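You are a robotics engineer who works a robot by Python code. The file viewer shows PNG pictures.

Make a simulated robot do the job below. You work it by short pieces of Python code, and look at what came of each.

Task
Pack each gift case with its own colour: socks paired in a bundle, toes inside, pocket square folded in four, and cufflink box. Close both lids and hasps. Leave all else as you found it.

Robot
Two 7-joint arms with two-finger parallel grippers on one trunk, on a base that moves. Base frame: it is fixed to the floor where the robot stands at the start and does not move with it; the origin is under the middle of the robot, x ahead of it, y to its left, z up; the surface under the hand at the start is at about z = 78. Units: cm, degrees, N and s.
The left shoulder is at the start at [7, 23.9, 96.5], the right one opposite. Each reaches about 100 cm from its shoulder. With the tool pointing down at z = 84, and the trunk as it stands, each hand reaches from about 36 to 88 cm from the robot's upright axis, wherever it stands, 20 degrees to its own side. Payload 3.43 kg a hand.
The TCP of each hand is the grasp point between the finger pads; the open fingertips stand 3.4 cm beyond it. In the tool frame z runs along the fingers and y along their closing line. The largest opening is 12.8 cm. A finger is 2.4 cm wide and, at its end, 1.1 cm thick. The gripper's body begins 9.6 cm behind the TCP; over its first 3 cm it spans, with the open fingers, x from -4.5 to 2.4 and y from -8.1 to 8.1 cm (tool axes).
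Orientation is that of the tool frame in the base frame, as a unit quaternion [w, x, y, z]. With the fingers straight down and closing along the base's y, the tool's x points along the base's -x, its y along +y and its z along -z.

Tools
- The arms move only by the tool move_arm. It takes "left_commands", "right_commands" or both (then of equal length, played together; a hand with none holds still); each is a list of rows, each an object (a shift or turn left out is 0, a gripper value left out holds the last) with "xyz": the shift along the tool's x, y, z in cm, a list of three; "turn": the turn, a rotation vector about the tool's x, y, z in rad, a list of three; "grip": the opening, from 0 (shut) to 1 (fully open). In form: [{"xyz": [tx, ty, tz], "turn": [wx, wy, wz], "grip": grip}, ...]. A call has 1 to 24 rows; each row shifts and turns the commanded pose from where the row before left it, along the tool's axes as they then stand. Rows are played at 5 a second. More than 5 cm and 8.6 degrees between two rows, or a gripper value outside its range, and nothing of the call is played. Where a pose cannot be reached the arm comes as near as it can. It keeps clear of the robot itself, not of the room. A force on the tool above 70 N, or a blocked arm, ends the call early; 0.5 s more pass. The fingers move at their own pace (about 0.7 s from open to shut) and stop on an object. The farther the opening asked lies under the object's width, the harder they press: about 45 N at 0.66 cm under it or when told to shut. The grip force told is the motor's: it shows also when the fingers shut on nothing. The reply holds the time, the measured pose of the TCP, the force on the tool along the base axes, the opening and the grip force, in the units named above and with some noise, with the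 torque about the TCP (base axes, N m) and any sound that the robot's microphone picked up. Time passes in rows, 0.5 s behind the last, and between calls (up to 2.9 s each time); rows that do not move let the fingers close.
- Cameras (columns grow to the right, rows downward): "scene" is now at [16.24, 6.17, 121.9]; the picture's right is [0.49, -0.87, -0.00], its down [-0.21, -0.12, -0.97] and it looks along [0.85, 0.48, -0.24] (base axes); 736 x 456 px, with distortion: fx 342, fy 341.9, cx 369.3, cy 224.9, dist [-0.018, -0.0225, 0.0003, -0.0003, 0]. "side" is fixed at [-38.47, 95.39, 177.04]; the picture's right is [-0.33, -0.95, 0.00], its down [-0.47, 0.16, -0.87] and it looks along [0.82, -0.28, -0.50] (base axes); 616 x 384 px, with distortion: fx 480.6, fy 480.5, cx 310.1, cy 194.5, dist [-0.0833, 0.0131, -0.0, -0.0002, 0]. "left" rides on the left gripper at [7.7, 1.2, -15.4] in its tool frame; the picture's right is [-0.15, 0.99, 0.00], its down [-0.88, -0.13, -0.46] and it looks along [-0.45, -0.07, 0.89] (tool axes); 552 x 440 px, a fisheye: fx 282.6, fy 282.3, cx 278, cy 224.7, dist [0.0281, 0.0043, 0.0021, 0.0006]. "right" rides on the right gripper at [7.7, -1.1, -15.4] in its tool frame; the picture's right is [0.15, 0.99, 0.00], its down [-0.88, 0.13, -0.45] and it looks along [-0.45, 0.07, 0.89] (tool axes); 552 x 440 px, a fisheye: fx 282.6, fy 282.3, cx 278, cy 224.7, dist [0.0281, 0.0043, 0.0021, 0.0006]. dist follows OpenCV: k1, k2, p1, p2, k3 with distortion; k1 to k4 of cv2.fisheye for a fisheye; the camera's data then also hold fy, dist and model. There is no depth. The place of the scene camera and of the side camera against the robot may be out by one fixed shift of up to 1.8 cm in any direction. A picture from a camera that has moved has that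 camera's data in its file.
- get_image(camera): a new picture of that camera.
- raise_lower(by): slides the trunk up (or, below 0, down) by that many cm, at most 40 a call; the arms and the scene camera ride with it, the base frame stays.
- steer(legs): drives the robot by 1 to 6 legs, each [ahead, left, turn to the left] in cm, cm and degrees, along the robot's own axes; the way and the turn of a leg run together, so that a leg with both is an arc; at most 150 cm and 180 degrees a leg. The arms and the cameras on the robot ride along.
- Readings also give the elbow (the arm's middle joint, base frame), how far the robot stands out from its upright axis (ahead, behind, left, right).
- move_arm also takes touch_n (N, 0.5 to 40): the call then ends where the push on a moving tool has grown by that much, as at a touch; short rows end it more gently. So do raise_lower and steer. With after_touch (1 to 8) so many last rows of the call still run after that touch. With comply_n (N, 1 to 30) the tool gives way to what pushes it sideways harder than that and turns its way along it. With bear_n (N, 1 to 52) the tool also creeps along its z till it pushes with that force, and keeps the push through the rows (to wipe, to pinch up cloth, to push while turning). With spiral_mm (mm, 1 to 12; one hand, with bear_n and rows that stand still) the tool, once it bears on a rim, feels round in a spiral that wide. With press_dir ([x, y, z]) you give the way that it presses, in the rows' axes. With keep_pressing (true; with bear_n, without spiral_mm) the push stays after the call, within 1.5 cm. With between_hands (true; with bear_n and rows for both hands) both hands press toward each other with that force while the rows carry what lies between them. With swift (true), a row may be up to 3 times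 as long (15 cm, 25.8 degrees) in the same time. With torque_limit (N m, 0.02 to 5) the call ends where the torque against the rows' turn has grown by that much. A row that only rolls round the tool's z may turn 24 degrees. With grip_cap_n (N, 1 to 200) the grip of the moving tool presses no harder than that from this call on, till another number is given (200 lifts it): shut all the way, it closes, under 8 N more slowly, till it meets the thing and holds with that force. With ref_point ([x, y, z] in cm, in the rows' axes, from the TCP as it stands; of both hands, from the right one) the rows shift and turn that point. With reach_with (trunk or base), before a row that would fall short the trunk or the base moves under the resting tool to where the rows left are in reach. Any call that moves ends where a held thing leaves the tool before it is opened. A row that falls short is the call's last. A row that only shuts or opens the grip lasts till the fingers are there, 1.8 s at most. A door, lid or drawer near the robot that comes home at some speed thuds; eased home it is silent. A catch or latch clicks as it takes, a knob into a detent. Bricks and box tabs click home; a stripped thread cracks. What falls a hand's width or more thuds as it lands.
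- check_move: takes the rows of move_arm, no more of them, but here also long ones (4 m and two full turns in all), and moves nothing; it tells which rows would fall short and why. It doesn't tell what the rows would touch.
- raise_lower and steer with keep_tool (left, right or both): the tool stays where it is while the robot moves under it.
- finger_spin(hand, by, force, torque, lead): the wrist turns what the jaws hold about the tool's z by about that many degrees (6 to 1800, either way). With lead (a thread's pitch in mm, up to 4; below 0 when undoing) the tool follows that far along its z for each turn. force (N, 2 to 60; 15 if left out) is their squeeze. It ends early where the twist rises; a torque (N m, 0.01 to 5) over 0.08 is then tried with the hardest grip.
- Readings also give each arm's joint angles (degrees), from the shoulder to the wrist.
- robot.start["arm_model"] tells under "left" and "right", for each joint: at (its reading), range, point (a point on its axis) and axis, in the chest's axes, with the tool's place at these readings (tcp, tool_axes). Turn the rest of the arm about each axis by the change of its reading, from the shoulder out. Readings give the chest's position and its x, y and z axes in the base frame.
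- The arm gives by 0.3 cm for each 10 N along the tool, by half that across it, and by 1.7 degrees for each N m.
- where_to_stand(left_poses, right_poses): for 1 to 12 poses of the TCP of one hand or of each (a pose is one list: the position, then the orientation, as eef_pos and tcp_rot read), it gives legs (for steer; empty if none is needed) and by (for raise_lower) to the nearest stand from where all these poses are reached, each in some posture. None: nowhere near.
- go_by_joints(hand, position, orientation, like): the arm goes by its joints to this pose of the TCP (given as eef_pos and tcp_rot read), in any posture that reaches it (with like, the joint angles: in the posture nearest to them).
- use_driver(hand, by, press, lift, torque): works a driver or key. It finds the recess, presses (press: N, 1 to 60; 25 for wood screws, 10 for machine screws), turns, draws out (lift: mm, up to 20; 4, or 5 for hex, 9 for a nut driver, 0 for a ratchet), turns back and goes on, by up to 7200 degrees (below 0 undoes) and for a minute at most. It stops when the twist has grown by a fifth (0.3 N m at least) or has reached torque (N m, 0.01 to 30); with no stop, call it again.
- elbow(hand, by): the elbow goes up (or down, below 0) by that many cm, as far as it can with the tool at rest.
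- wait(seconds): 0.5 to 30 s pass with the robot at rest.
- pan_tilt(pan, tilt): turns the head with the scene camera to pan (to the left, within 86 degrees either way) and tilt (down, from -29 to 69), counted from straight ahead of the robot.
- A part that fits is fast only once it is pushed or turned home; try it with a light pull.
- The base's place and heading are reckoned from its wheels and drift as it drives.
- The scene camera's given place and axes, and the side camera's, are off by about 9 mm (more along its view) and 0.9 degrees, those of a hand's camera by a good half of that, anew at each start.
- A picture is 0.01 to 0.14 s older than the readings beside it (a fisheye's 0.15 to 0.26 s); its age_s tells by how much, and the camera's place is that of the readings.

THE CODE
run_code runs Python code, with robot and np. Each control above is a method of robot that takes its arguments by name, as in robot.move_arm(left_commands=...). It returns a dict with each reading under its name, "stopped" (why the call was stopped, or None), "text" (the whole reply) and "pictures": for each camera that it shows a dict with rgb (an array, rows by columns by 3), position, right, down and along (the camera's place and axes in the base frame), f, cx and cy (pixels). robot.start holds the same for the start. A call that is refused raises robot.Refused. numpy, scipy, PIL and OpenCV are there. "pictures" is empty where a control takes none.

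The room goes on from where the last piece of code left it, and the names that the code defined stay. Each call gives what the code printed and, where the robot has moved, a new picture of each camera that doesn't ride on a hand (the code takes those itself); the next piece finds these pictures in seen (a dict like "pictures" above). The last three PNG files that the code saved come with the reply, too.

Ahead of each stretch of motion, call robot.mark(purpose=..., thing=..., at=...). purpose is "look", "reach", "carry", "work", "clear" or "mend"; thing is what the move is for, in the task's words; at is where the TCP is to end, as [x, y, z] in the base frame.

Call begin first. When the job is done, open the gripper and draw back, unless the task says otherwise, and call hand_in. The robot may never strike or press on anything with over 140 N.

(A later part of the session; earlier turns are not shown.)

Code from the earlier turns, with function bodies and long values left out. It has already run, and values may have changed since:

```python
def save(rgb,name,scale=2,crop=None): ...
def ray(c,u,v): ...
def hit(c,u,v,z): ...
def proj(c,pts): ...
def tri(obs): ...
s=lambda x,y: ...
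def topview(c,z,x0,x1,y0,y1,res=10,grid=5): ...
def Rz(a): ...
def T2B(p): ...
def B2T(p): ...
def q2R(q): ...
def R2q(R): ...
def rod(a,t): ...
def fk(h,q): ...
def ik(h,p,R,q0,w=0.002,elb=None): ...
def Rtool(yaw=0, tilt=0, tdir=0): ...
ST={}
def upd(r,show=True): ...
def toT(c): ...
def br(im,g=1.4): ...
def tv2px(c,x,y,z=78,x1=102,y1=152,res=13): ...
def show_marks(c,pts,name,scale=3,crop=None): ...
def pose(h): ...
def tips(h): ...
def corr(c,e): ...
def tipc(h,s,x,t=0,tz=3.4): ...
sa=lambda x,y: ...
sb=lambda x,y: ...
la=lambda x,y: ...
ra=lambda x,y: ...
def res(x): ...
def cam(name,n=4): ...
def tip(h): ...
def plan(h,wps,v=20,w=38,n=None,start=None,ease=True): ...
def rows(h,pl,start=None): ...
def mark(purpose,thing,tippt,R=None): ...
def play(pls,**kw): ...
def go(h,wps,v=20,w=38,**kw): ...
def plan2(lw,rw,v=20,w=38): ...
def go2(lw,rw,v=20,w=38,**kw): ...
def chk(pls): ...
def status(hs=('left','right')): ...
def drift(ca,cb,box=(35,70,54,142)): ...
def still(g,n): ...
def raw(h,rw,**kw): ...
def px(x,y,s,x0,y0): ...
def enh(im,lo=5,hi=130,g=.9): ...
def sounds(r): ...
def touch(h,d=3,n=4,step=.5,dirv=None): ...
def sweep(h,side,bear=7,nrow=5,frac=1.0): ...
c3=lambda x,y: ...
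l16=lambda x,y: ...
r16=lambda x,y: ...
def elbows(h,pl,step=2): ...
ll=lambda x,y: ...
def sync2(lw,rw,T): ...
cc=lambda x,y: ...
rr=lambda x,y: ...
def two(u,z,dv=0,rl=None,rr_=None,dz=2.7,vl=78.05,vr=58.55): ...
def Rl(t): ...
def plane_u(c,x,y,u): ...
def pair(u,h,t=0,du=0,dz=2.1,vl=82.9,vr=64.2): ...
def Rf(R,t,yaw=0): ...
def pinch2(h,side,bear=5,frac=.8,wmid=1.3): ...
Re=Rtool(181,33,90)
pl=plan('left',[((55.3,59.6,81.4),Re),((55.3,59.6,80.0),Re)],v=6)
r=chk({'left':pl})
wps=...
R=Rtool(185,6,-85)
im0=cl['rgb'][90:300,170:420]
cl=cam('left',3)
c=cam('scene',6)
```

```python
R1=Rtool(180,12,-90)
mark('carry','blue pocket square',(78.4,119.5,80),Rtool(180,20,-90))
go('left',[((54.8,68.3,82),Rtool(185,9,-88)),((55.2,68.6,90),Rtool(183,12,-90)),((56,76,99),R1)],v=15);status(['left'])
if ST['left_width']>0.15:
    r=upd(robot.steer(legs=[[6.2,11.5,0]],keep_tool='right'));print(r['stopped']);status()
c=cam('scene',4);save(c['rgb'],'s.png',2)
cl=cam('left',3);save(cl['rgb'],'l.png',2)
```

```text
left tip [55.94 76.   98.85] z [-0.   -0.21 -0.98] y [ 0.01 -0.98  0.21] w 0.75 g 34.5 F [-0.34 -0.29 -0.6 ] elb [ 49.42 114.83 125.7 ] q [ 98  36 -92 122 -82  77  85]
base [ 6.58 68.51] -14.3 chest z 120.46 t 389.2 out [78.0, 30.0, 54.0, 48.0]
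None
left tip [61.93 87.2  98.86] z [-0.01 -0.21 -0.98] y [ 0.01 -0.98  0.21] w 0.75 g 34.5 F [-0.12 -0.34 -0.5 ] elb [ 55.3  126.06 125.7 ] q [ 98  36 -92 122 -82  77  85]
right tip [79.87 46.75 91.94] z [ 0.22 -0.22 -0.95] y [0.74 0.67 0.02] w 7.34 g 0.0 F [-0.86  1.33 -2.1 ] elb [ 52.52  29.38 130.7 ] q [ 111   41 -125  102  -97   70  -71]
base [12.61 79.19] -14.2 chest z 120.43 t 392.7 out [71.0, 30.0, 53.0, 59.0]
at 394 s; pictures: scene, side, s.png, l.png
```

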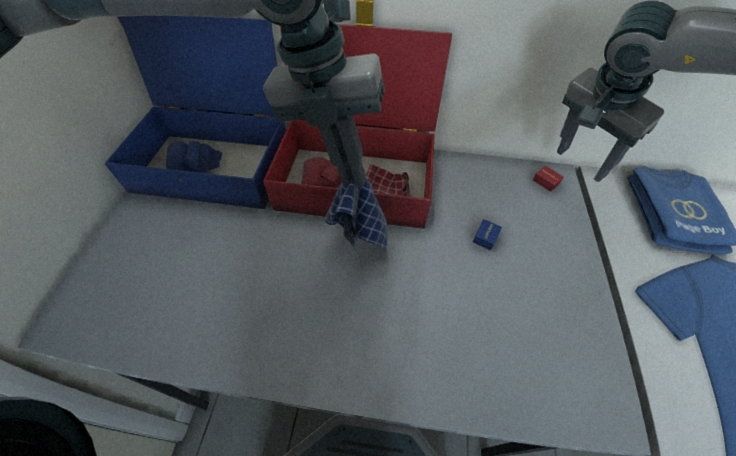

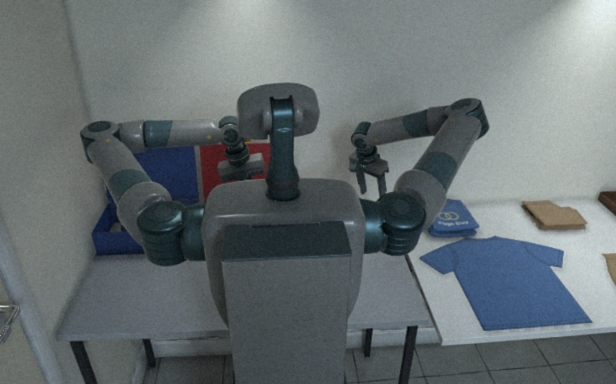

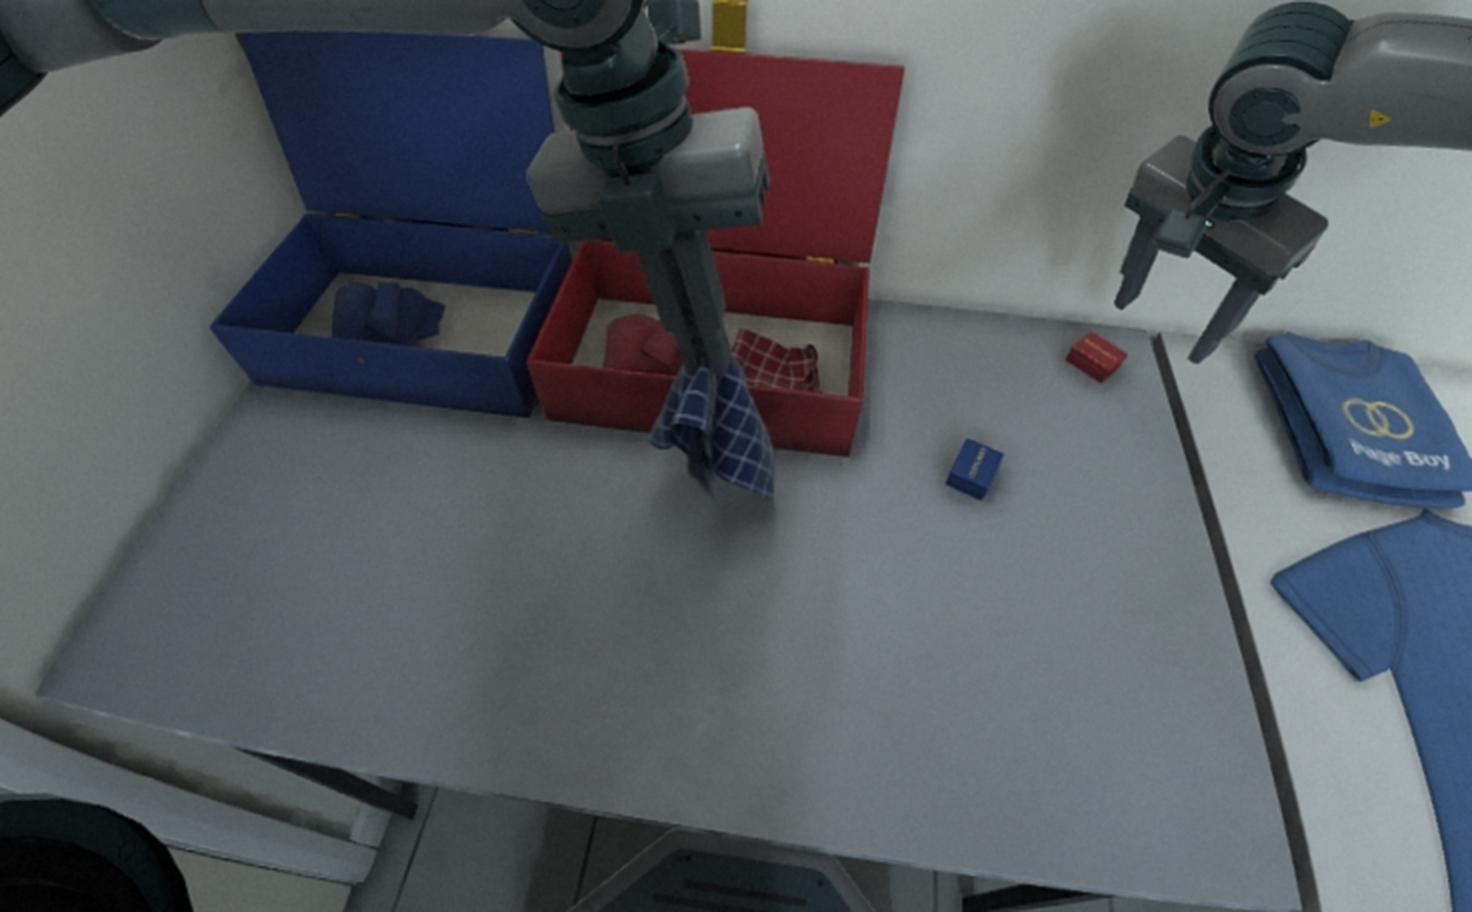

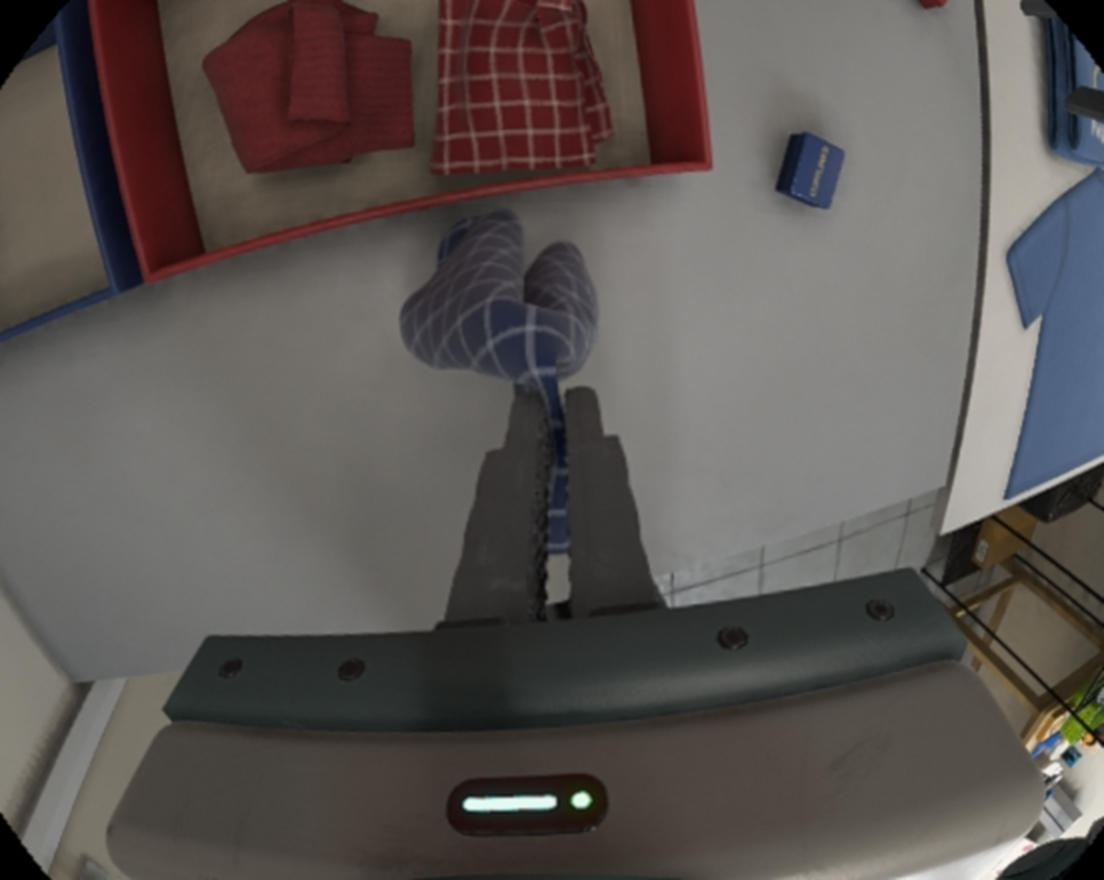

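```python
c=cam('scene',12);save(enh(c['rgb'],0,110),'s.png',10,(310,165,405,260))
cl=cam('left',8);save(enh(cl['rgb'],0,170),'l.png',7,(185,90,315,215))
save(np.vstack([enh(topview(c,86.9,66,96,70,146,14,5),0,120),enh(topview(c,78.8,72,96,70,146,14,5),0,120)]),'top.png',1)
print(c['position'],cl['position'])
```

```text
[ 26.87  80.46 136.37] [ 70.47  89.97 117.98]
at 395 s; pictures: s.png, l.png, top.png
```

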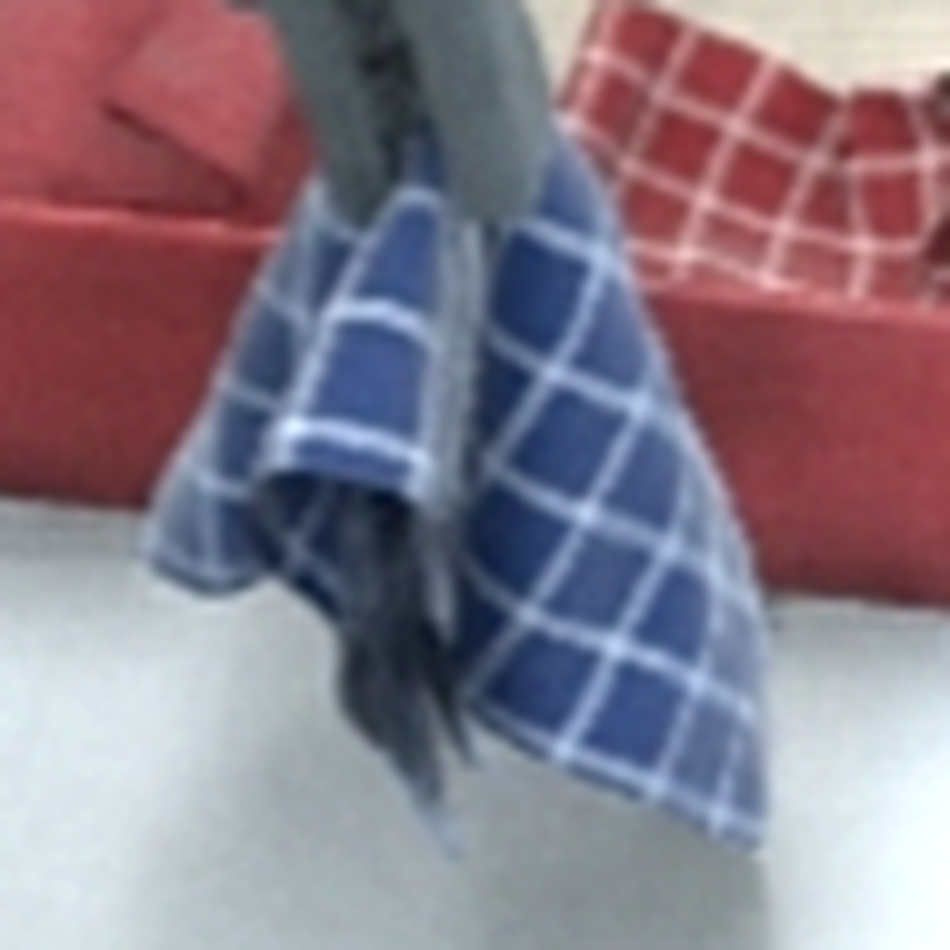

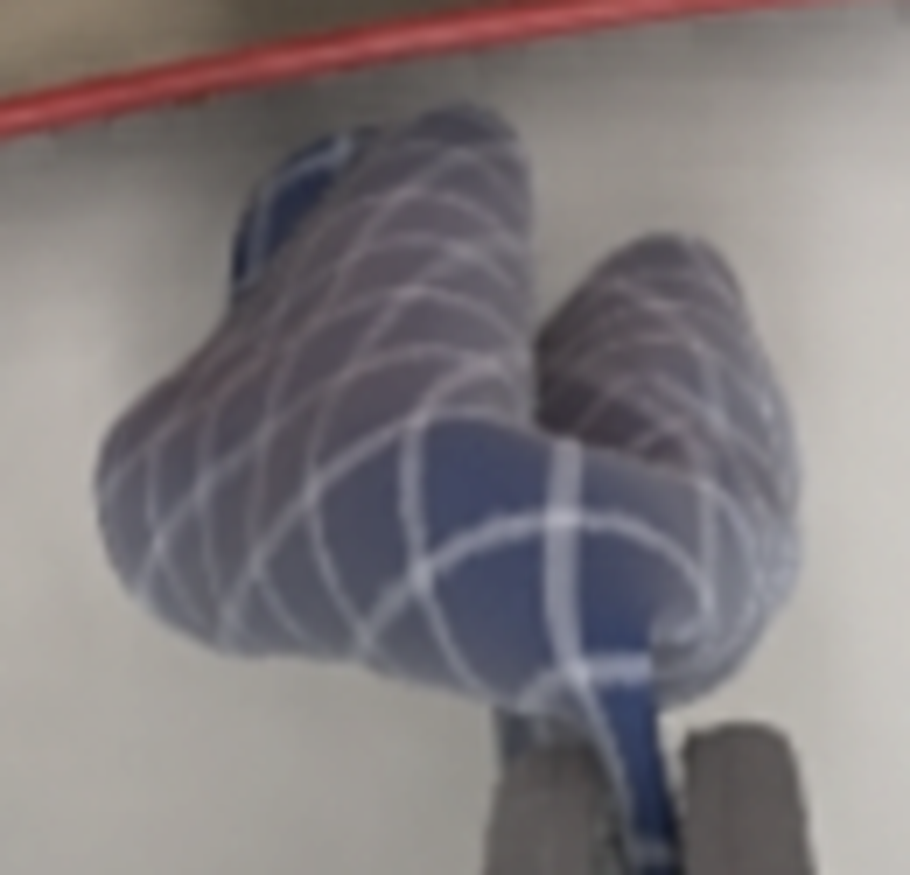

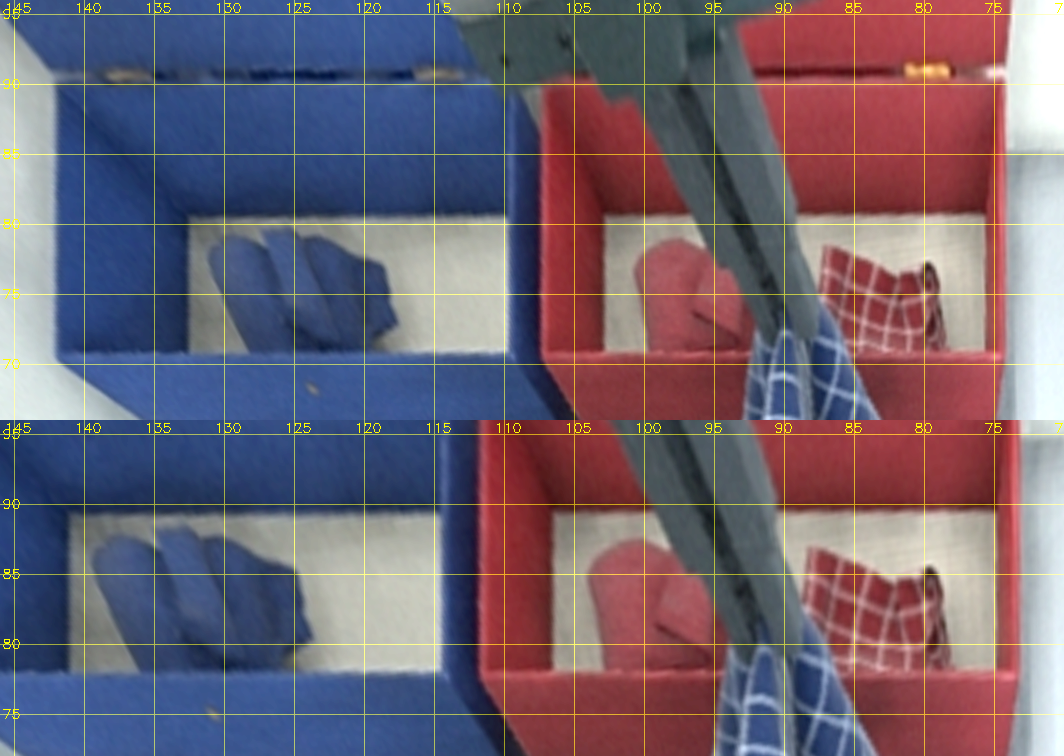

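```python
Ra=Rtool(180,18,-90);R2=Rtool(180,22,-90)
wps=[((72,96,98.8),R1),((78.2,103,96),Ra),((78.2,108,93.2),Ra),((78.2,112.8,91.6),R2),((78.2,115.3,87.5),R2),((78.2,116.6,83),R2)]
pl=plan('left',wps+[((78.2,120.3,79.9),R2)],v=12);r=chk({'left':pl});E=elbows('left',pl,3);print(E)
if 'every row' in r['text'] and E[:,1].max()<134.5:
    go('left',wps,v=12);status(['left'])
    cl=cam('left',4);save(cl['rgb'],'l.png',2)
    c=cam('scene',4);save(enh(c['rgb'],0,120),'s.png',4,(100,60,320,230))
```

```text
CHECK every row is in reach
[[ 55. 126. 125.   0.  98.  37. -92. 120. -81.  77.  82.]
 [ 54. 129. 125.   0.  97.  41. -92. 111. -80.  79.  70.]
 [ 53. 130. 124.   0.  96.  43. -92. 101. -78.  80.  57.]
 [ 52. 131. 122.   0.  92.  46. -90.  90. -76.  79.  43.]
 [ 49. 134. 120.   0.  88.  50. -91.  87. -76.  78.  34.]
 [ 47. 136. 118.   0.  84.  55. -90.  81. -72.  76.  23.]
 [ 46. 136. 115.   0.  78.  54. -90.  76. -73.  72.  16.]
 [ 46. 136. 114.   0.  75.  54. -90.  70. -71.  71.   9.]
 [ 46. 136. 114.   0.  75.  54. -90.  70. -71.  71.   9.]]
at 395 s; pictures: scene, side
```

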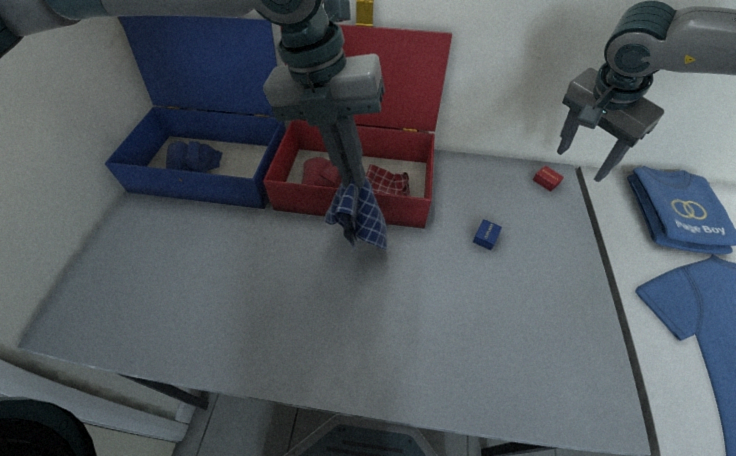

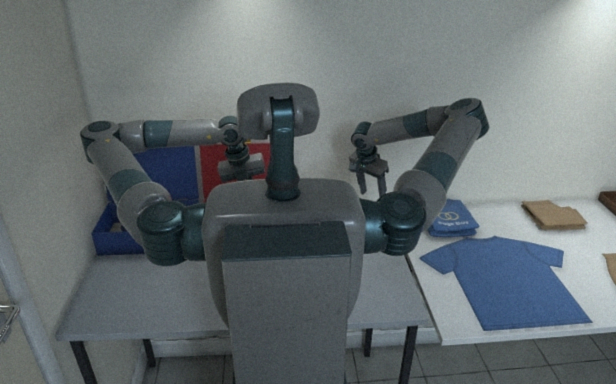

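```python
status()
mark('carry','blue pocket square',(78.2,120.3,79.9),Rtool(180,16,-90))
r=upd(robot.elbow(hand='left',by=9));print(r['stopped']);status(['left'])
Ra=Rtool(180,15,-90);R2=Rtool(180,17,-90)
wps=[((72,96,98.8),R1),((78.2,103,96),Ra),((78.2,108,93.2),Ra),((78.2,112.8,91.6),R2),((78.2,115.3,87.5),R2),((78.2,116.6,83),R2)]
pl=plan('left',wps+[((78.2,120.3,79.9),R2)],v=12);r=chk({'left':pl});E=elbows('left',pl,3);print(E)
```

```text
left tip [61.93 87.2  98.86] z [-0.01 -0.21 -0.98] y [ 0.01 -0.98  0.21] w 0.75 g 34.5 F [-0.12 -0.34 -0.5 ] elb [ 55.3  126.06 125.7 ] q [ 98  36 -92 122 -82  77  85]
right tip [79.87 46.75 91.94] z [ 0.22 -0.22 -0.95] y [0.74 0.67 0.02] w 7.34 g 0.0 F [-0.86  1.33 -2.1 ] elb [ 52.52  29.38 130.7 ] q [ 111   41 -125  102  -97   70  -71]
base [12.61 79.19] -14.2 chest z 120.43 t 392.7 out [71.0, 30.0, 53.0, 59.0]
None
left tip [61.94 87.18 98.87] z [-0.01 -0.21 -0.98] y [ 0.01 -0.98  0.21] w 0.75 g 34.2 F [-0.63 -0.37 -0.7 ] elb [ 53.93 124.57 134.4 ] q [ 114   34 -111  122  -75   62   82]
base [12.62 79.18] -14.2 chest z 120.5 t 396.1 out [71.0, 30.0, 53.0, 59.0]
CHECK every row is in reach
[[  54.  125.  134.    0.  113.   35. -112.  120.  -74.   62.   79.]
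 [  53.  127.  132.    0.  111.   38. -112.  111.  -72.   66.   66.]
 [  52.  129.  131.    0.  109.   41. -111.  101.  -70.   69.   54.]
 [  52.  130.  128.    0.  105.   43. -111.   90.  -68.   69.   41.]
 [  50.  133.  126.    0.  102.   48. -112.   88.  -68.   69.   34.]
 [  48.  135.  124.    0.   98.   52. -111.   83.  -67.   68.   24.]
 [  48.  135.  120.    0.   92.   52. -112.   79.  -67.   64.   18.]
 [  48.  135.  118.    0.   88.   53. -112.   73.  -66.   63.   11.]
 [  48.  135.  118.    0.   88.   53. -112.   73.  -66.   63.   11.]]
at 396 s; pictures: scene, side
```

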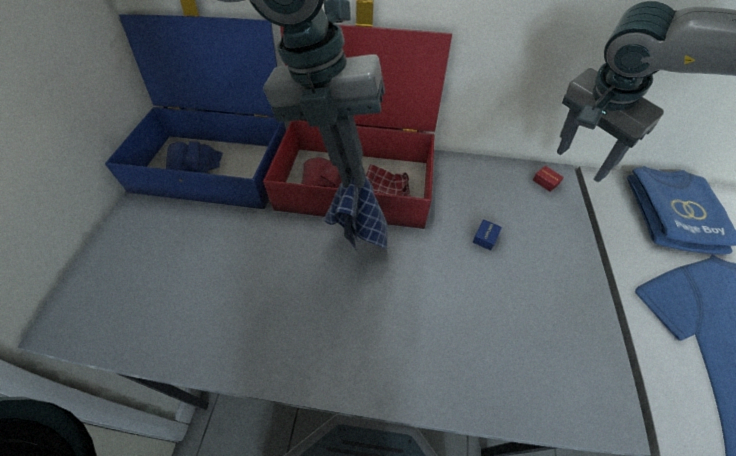

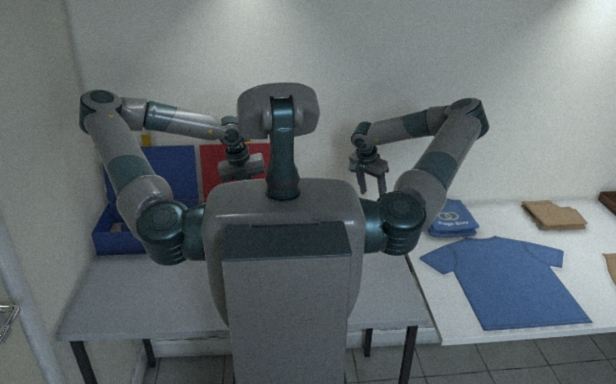

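```python
r=upd(robot.steer(legs=[[-3,-7,0]],keep_tool='both'));print(r['stopped']);status()
c=cam('scene',6)
save(enh(topview(c,86.9,66,96,70,146,14,5),0,120),'top.png',1)
Ra=Rtool(180,17,-90);R2=Rtool(180,20,-90)
wps=[((72,96,98.8),R1),((78.2,103,96),Ra),((78.2,108,93.2),Ra),((78.2,112.8,91.6),R2),((78.2,115.3,87.5),R2),((78.2,116.6,83),R2)]
pl=plan('left',wps+[((78.2,120.3,79.9),R2)],v=12);r=chk({'left':pl});E=elbows('left',pl,3);print(E)
```

```text
None
left tip [61.99 87.5  98.84] z [-0.   -0.21 -0.98] y [ 0.01 -0.98  0.21] w 0.75 g 34.2 F [-0.5  -0.85 -0.4 ] elb [ 47.63 122.94 132.8 ] q [ 114   42 -113  118  -73   65   70]
right tip [79.91 47.07 91.89] z [ 0.22 -0.22 -0.95] y [0.74 0.67 0.02] w 7.34 g 0.0 F [-1.05  1.28 -1.6 ] elb [ 53.57  28.52 130.3 ] q [ 108   32 -122   95  -94   71  -69]
base [ 9.69 71.67] -14.3 chest z 120.36 t 398.7 out [74.0, 30.0, 58.0, 52.0]
CHECK every row is in reach
[[  48.  123.  132.    0.  113.   43. -113.  116.  -72.   66.   67.]
 [  47.  124.  131.    0.  111.   45. -113.  105.  -70.   69.   54.]
 [  48.  125.  129.    0.  108.   45. -112.   92.  -67.   72.   41.]
 [  48.  125.  126.    0.  102.   46. -110.   79.  -64.   73.   27.]
 [  46.  127.  124.    0.   99.   50. -110.   74.  -63.   73.   17.]
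 [  45.  128.  121.    0.   93.   52. -109.   66.  -60.   73.    7.]
 [  46.  127.  118.    0.   86.   50. -109.   58.  -59.   70.   -1.]
 [  46.  127.  116.    0.   84.   50. -108.   52.  -58.   71.   -6.]]
at 400 s; pictures: scene, side, top.png
```

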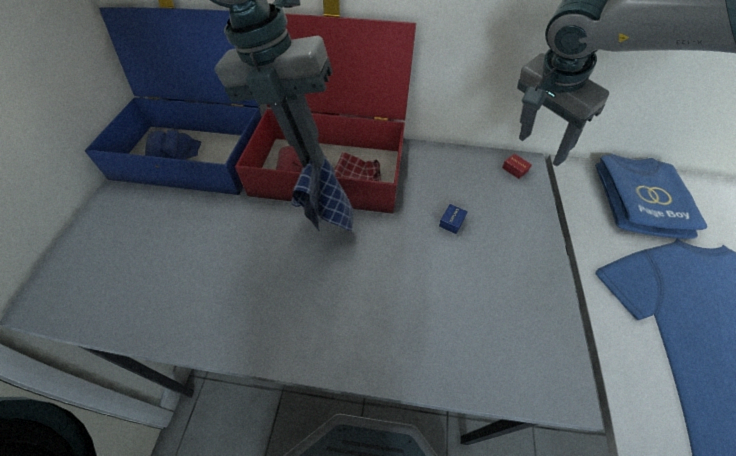

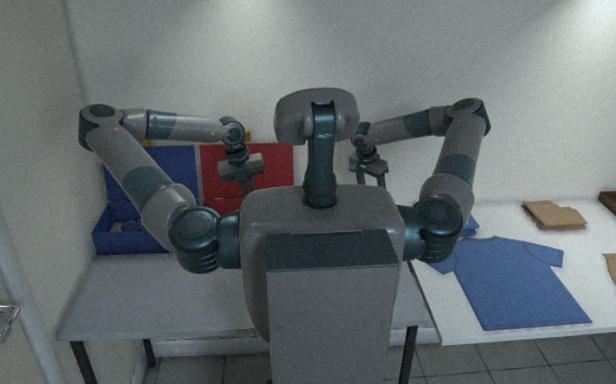

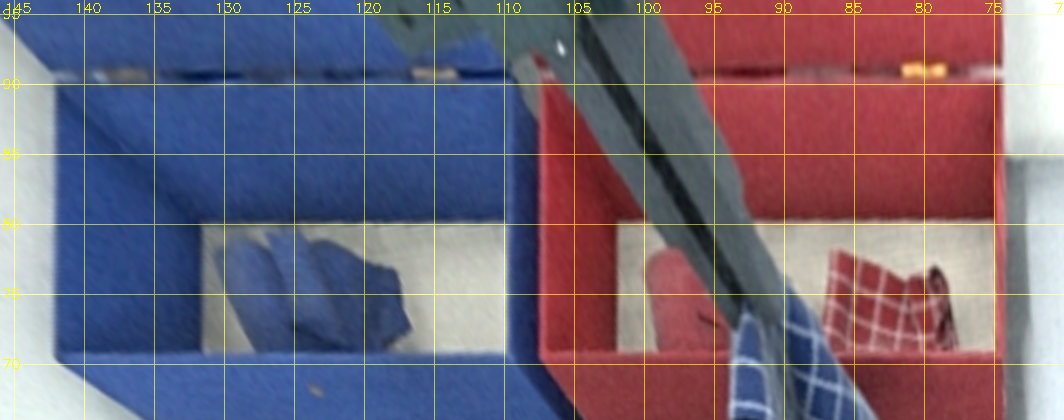

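```python
go('left',wps,v=12);status(['left'])
cl=cam('left',4);save(cl['rgb'],'l.png',2)
c=cam('scene',4);save(enh(c['rgb'],0,120),'s.png',4,(80,50,300,220))
```

```text
left tip [ 78.11 116.53  82.99] z [-0.   -0.34 -0.94] y [ 0.   -0.94  0.34] w 0.75 g 34.5 F [-0.5  -0.85  0.  ] elb [ 45.31 127.92 118.6 ] q [  88   51 -108   62  -60   70    3]
base [ 9.69 71.67] -14.3 chest z 120.4 t 405.1 out [79.0, 30.0, 63.0, 52.0]
at 405 s; pictures: scene, side, l.png, s.png
```

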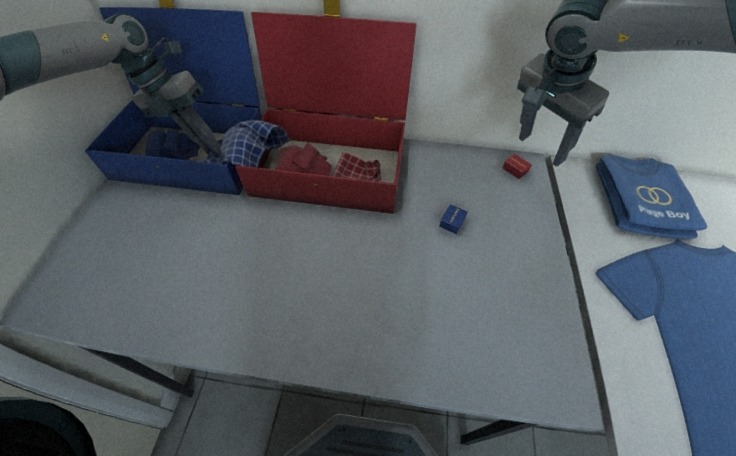

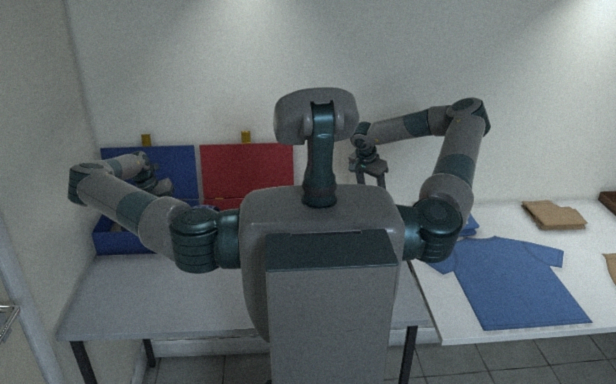

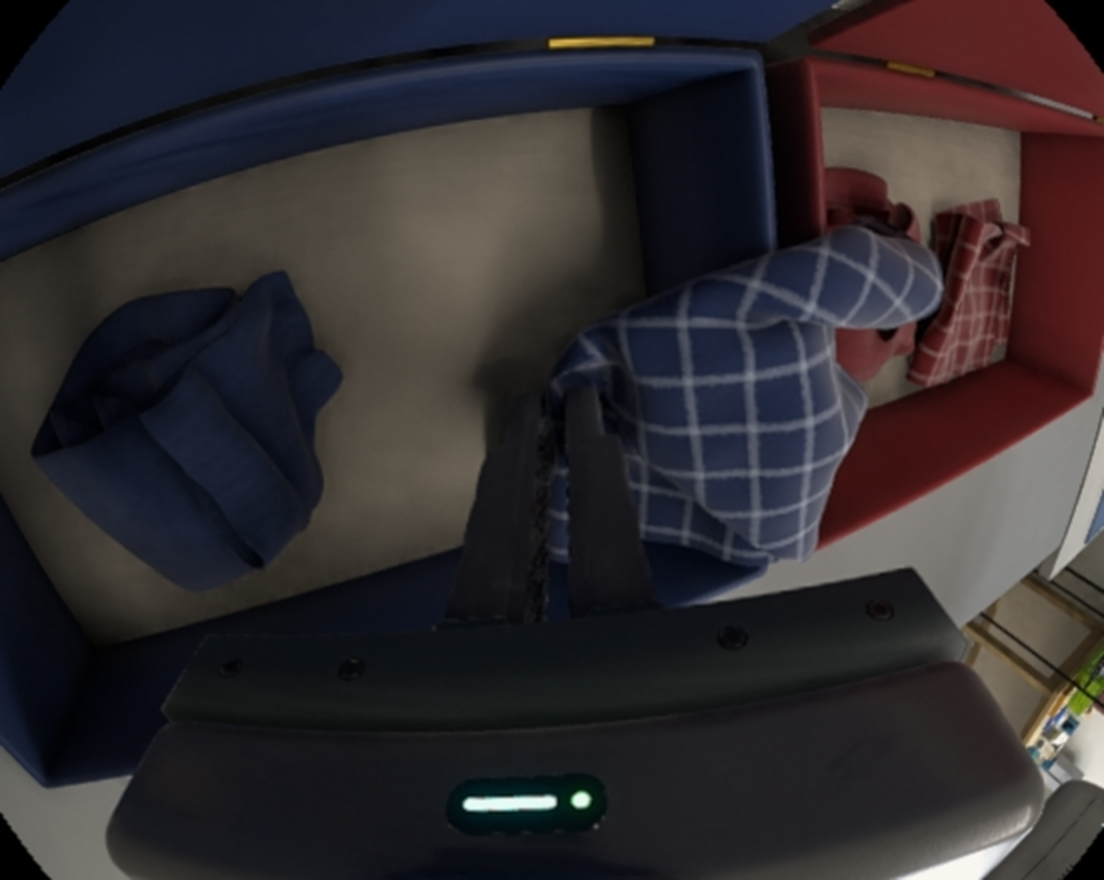

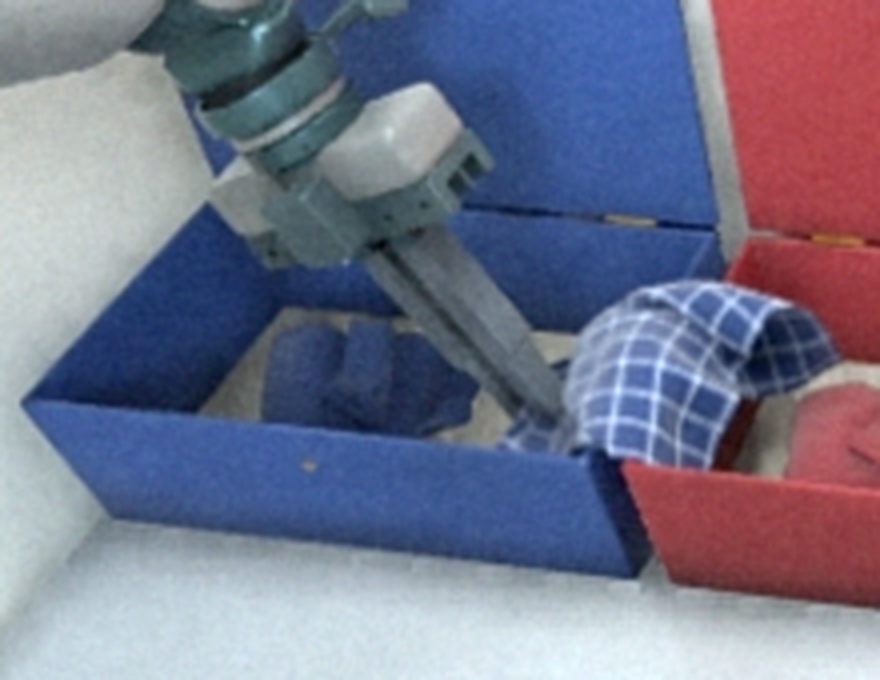

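```python
cl=cam('left',8);c=cam('scene',10)
save(enh(c['rgb'],0,120),'s.png',10,(195,105,300,180));save(enh(cl['rgb'],0,150),'l.png',5,(255,95,490,300))
print(tri([(cl,*px(940,285,2,0,0)),(c,*px(838,358,4,80,50))]))
print(tri([(cl,*px(805,558,2,0,0)),(c,*px(712,466,4,80,50))]))
print(tri([(cl,*px(865,400,2,0,0)),(c,*px(740,400,4,80,50))]))
print(tri([(cl,*px(556,558,2,0,0)),(c,*px(500,447,4,80,50))]))
print(cl['position'])
```

```text
(array([81.17, 99.15, 86.4 ]), [0.16920619828816244, 0.16920619828816838])
(array([ 70.42, 104.76,  86.25]), [2.01565016030452, 2.015650160304519])
(array([ 76.81, 103.58,  86.25]), [0.14423328598351187, 0.14423328598349924])
(array([ 73.3 , 117.23,  84.13]), [0.7100893238074525, 0.7100893238074565])
[ 86.55 121.94 101.59]
at 405 s; pictures: s.png, l.png
```

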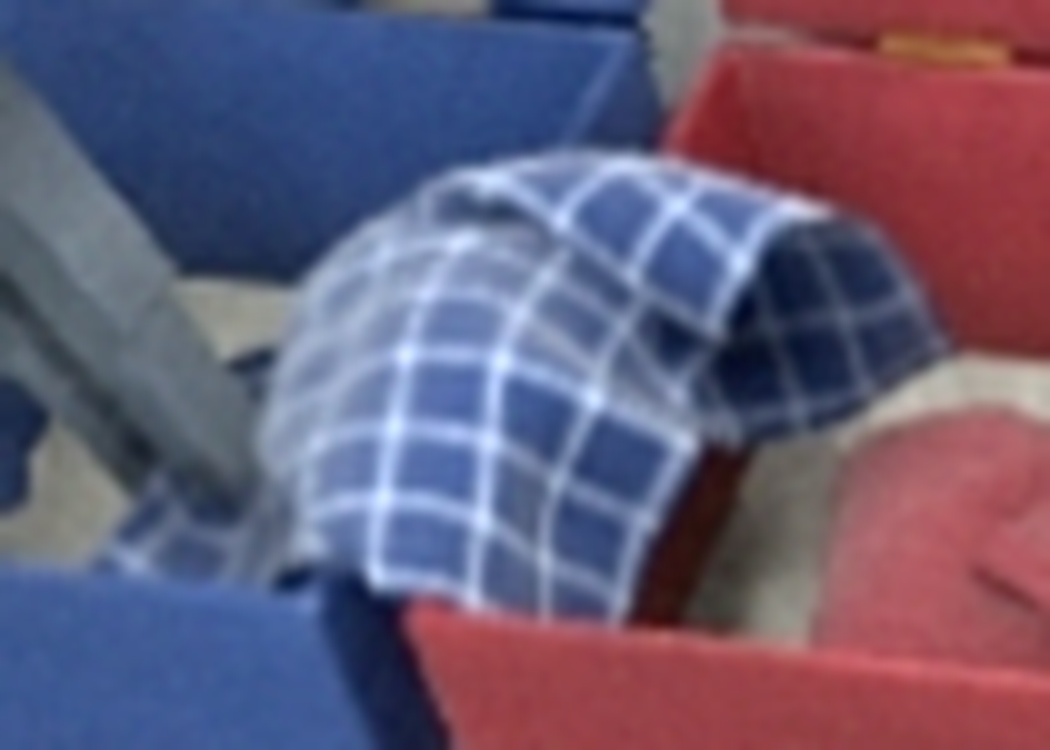

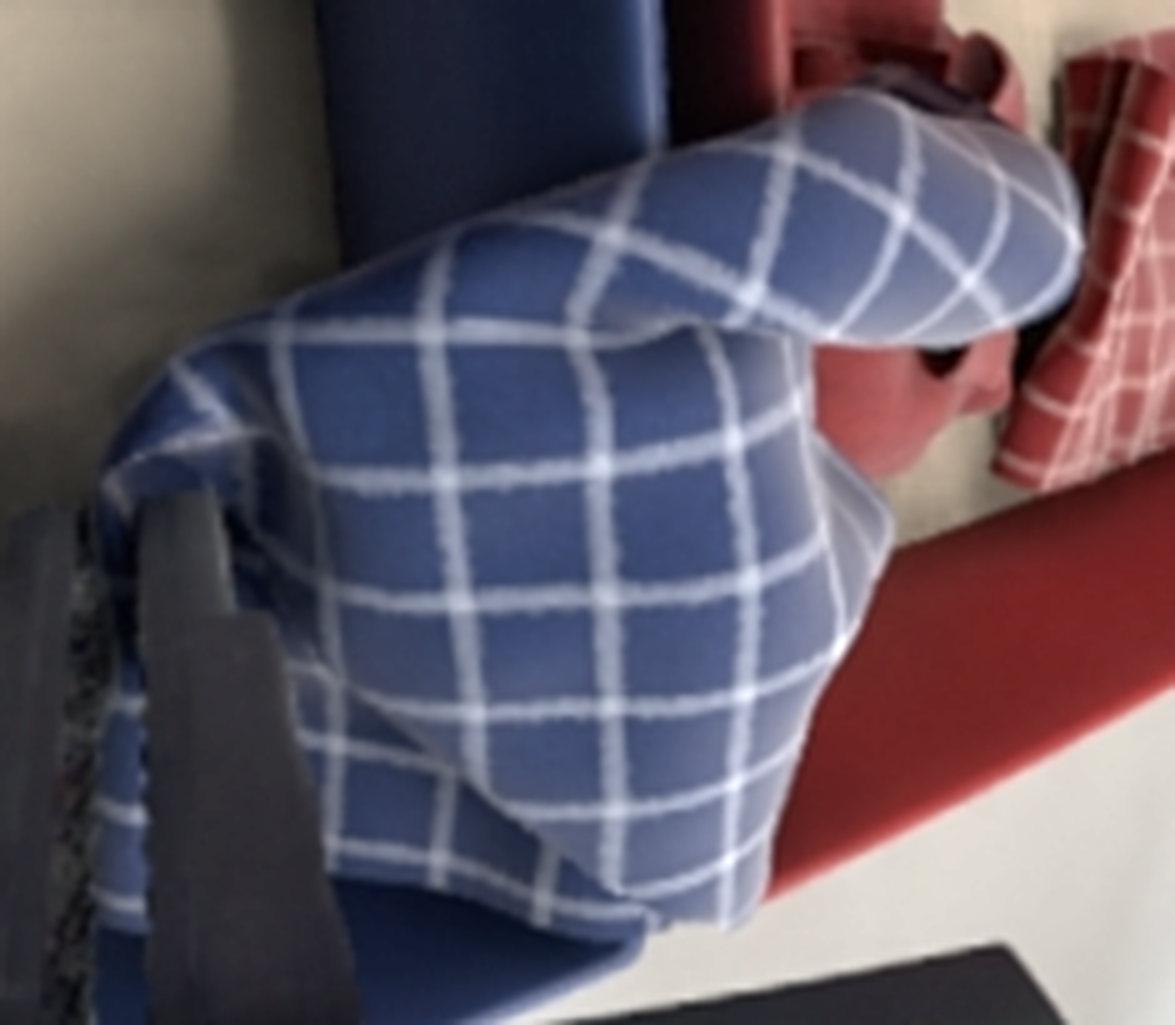

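```python
R1=Rtool(180,10,-90)
wps=[((78,114.5,88),R2),((77.5,111.5,96),Ra),((74,110,106),R1)]
pl=plan('left',wps,v=12);r=chk({'left':pl});E=elbows('left',pl,3);print(E[:,1].max())
if 'every row' in r['text'] and E[:,1].max()<134:
    mark('mend','blue pocket square',(74,110,106),R1)
    play({'left':pl});status(['left'])
    cl=cam('left',4);save(cl['rgb'],'l.png',2)
    c=cam('scene',8);save(enh(c['rgb'],0,120),'s.png',5,(130,20,330,220))
```

```text
CHECK every row is in reach
128.0
left tip [ 73.95 109.94 105.98] z [-0.   -0.17 -0.98] y [ 0.   -0.98  0.17] w 0.75 g 34.3 F [-0.32  0.02 -0.5 ] elb [ 42.62 128.36 131.6 ] q [ 115   52 -111   85  -66   86   30]
base [ 9.69 71.67] -14.3 chest z 120.34 t 408.1 out [75.0, 30.0, 64.0, 52.0]
at 410 s; pictures: scene, side, l.png, s.png
```

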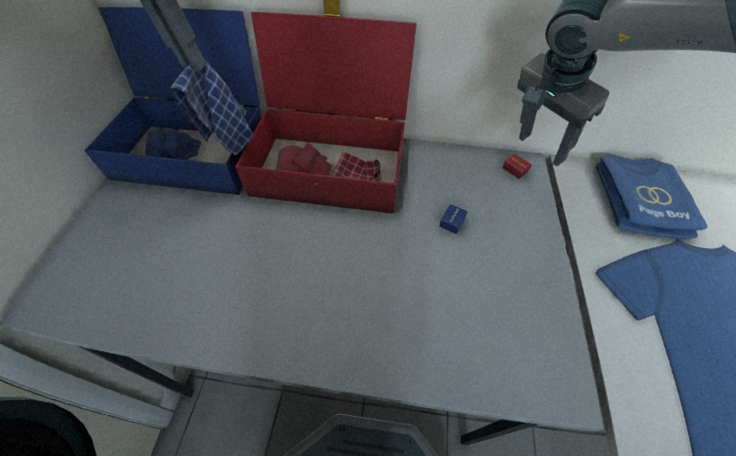

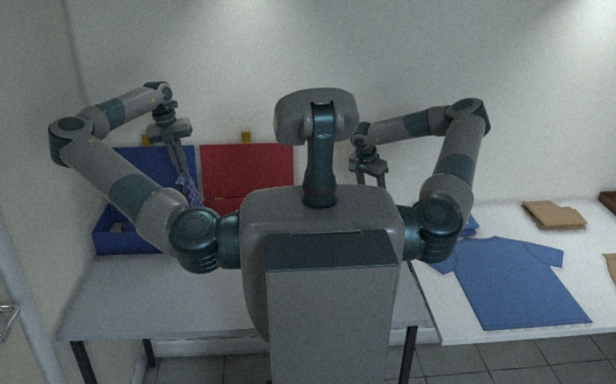

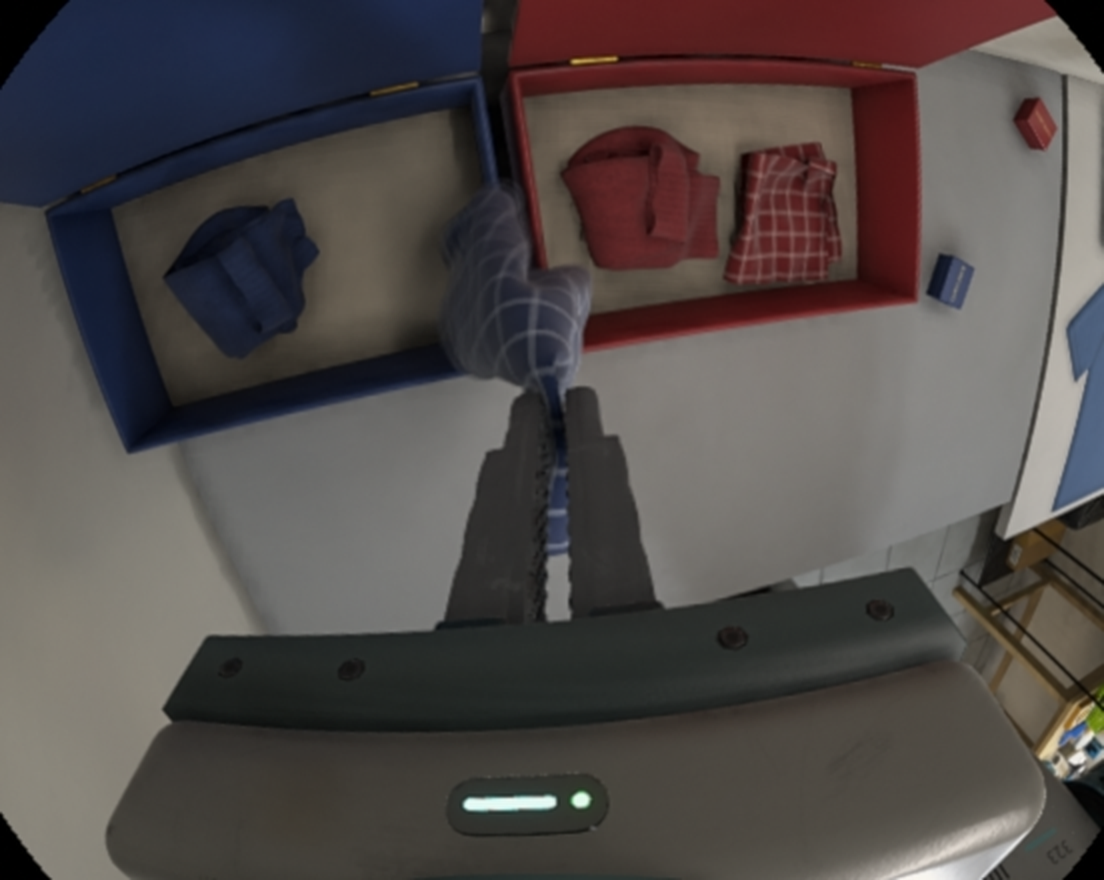

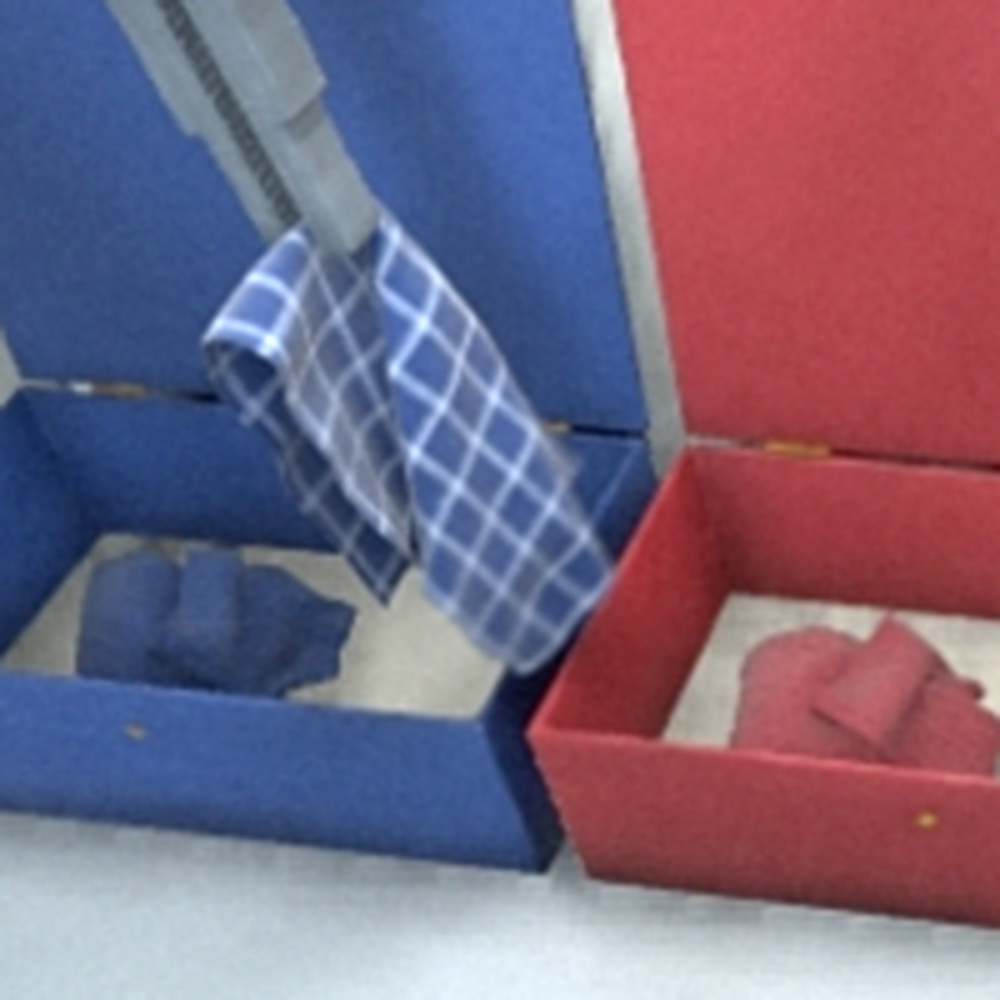

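```python
Rb=Rtool(180,16,180)
wps=[((63,103,106),Rtool(180,8,-130)),((50,84,103),Rb),((43,77,100.3),Rb),((45,76.5,98),Rb),((51,76.5,96),Rb),((58,76.5,91.5),Rtool(180,12,180)),((63.5,76.5,86),Rtool(180,8,180))]
pl=plan('left',wps,v=15);r=chk({'left':pl});E=elbows('left',pl,3);print(E)
if 'every row' in r['text'] and E[:,1].max()<134:
    mark('mend','blue pocket square',(66,76.5,81),R1)
    play({'left':pl});status(['left'])
    cl=cam('left',4);save(cl['rgb'],'l.png',2)
    c=cam('scene',8);save(enh(c['rgb'],0,120),'s.png',5,(280,170,480,350))
```

```text
CHECK every row is in reach
[[  42.  129.  132.    0.  116.   53. -111.   88.  -66.   86.   31.]
 [  41.  129.  133.    0.  119.   55. -112.  104.  -65.   86.   45.]
 [  43.  127.  135.    0.  121.   50. -112.  114.  -62.   85.   58.]
 [  47.  122.  137.    0.  119.   40. -112.  120.  -58.   80.   70.]
 [  51.  115.  138.    0.  118.   30. -110.  124.  -55.   74.   82.]
 [  54.  108.  138.    0.  117.   20. -110.  129.  -58.   65.   95.]
 [  56.  108.  134.    0.  111.   20. -113.  117.  -61.   68.   84.]
 [  57.  107.  131.    0.  106.   18. -117.  106.  -68.   67.   78.]
 [  58.  105.  128.    0.  102.   16. -120.  100.  -73.   64.   74.]
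 [  58.  105.  128.    0.  102.   16. -120.  100.  -73.   64.   74.]]
left tip [63.54 76.51 85.99] z [-0.14  0.   -0.99] y [-0. -1. -0.] w 0.78 g 34.6 F [-0.56 -0.25 -0.5 ] elb [ 57.7  105.61 127.7 ] q [ 102   16 -119  100  -74   65   75]
base [ 9.69 71.67] -14.3 chest z 120.42 t 417.7 out [74.0, 30.0, 40.0, 53.0]
at 418 s; pictures: scene, side, l.png, s.png
```

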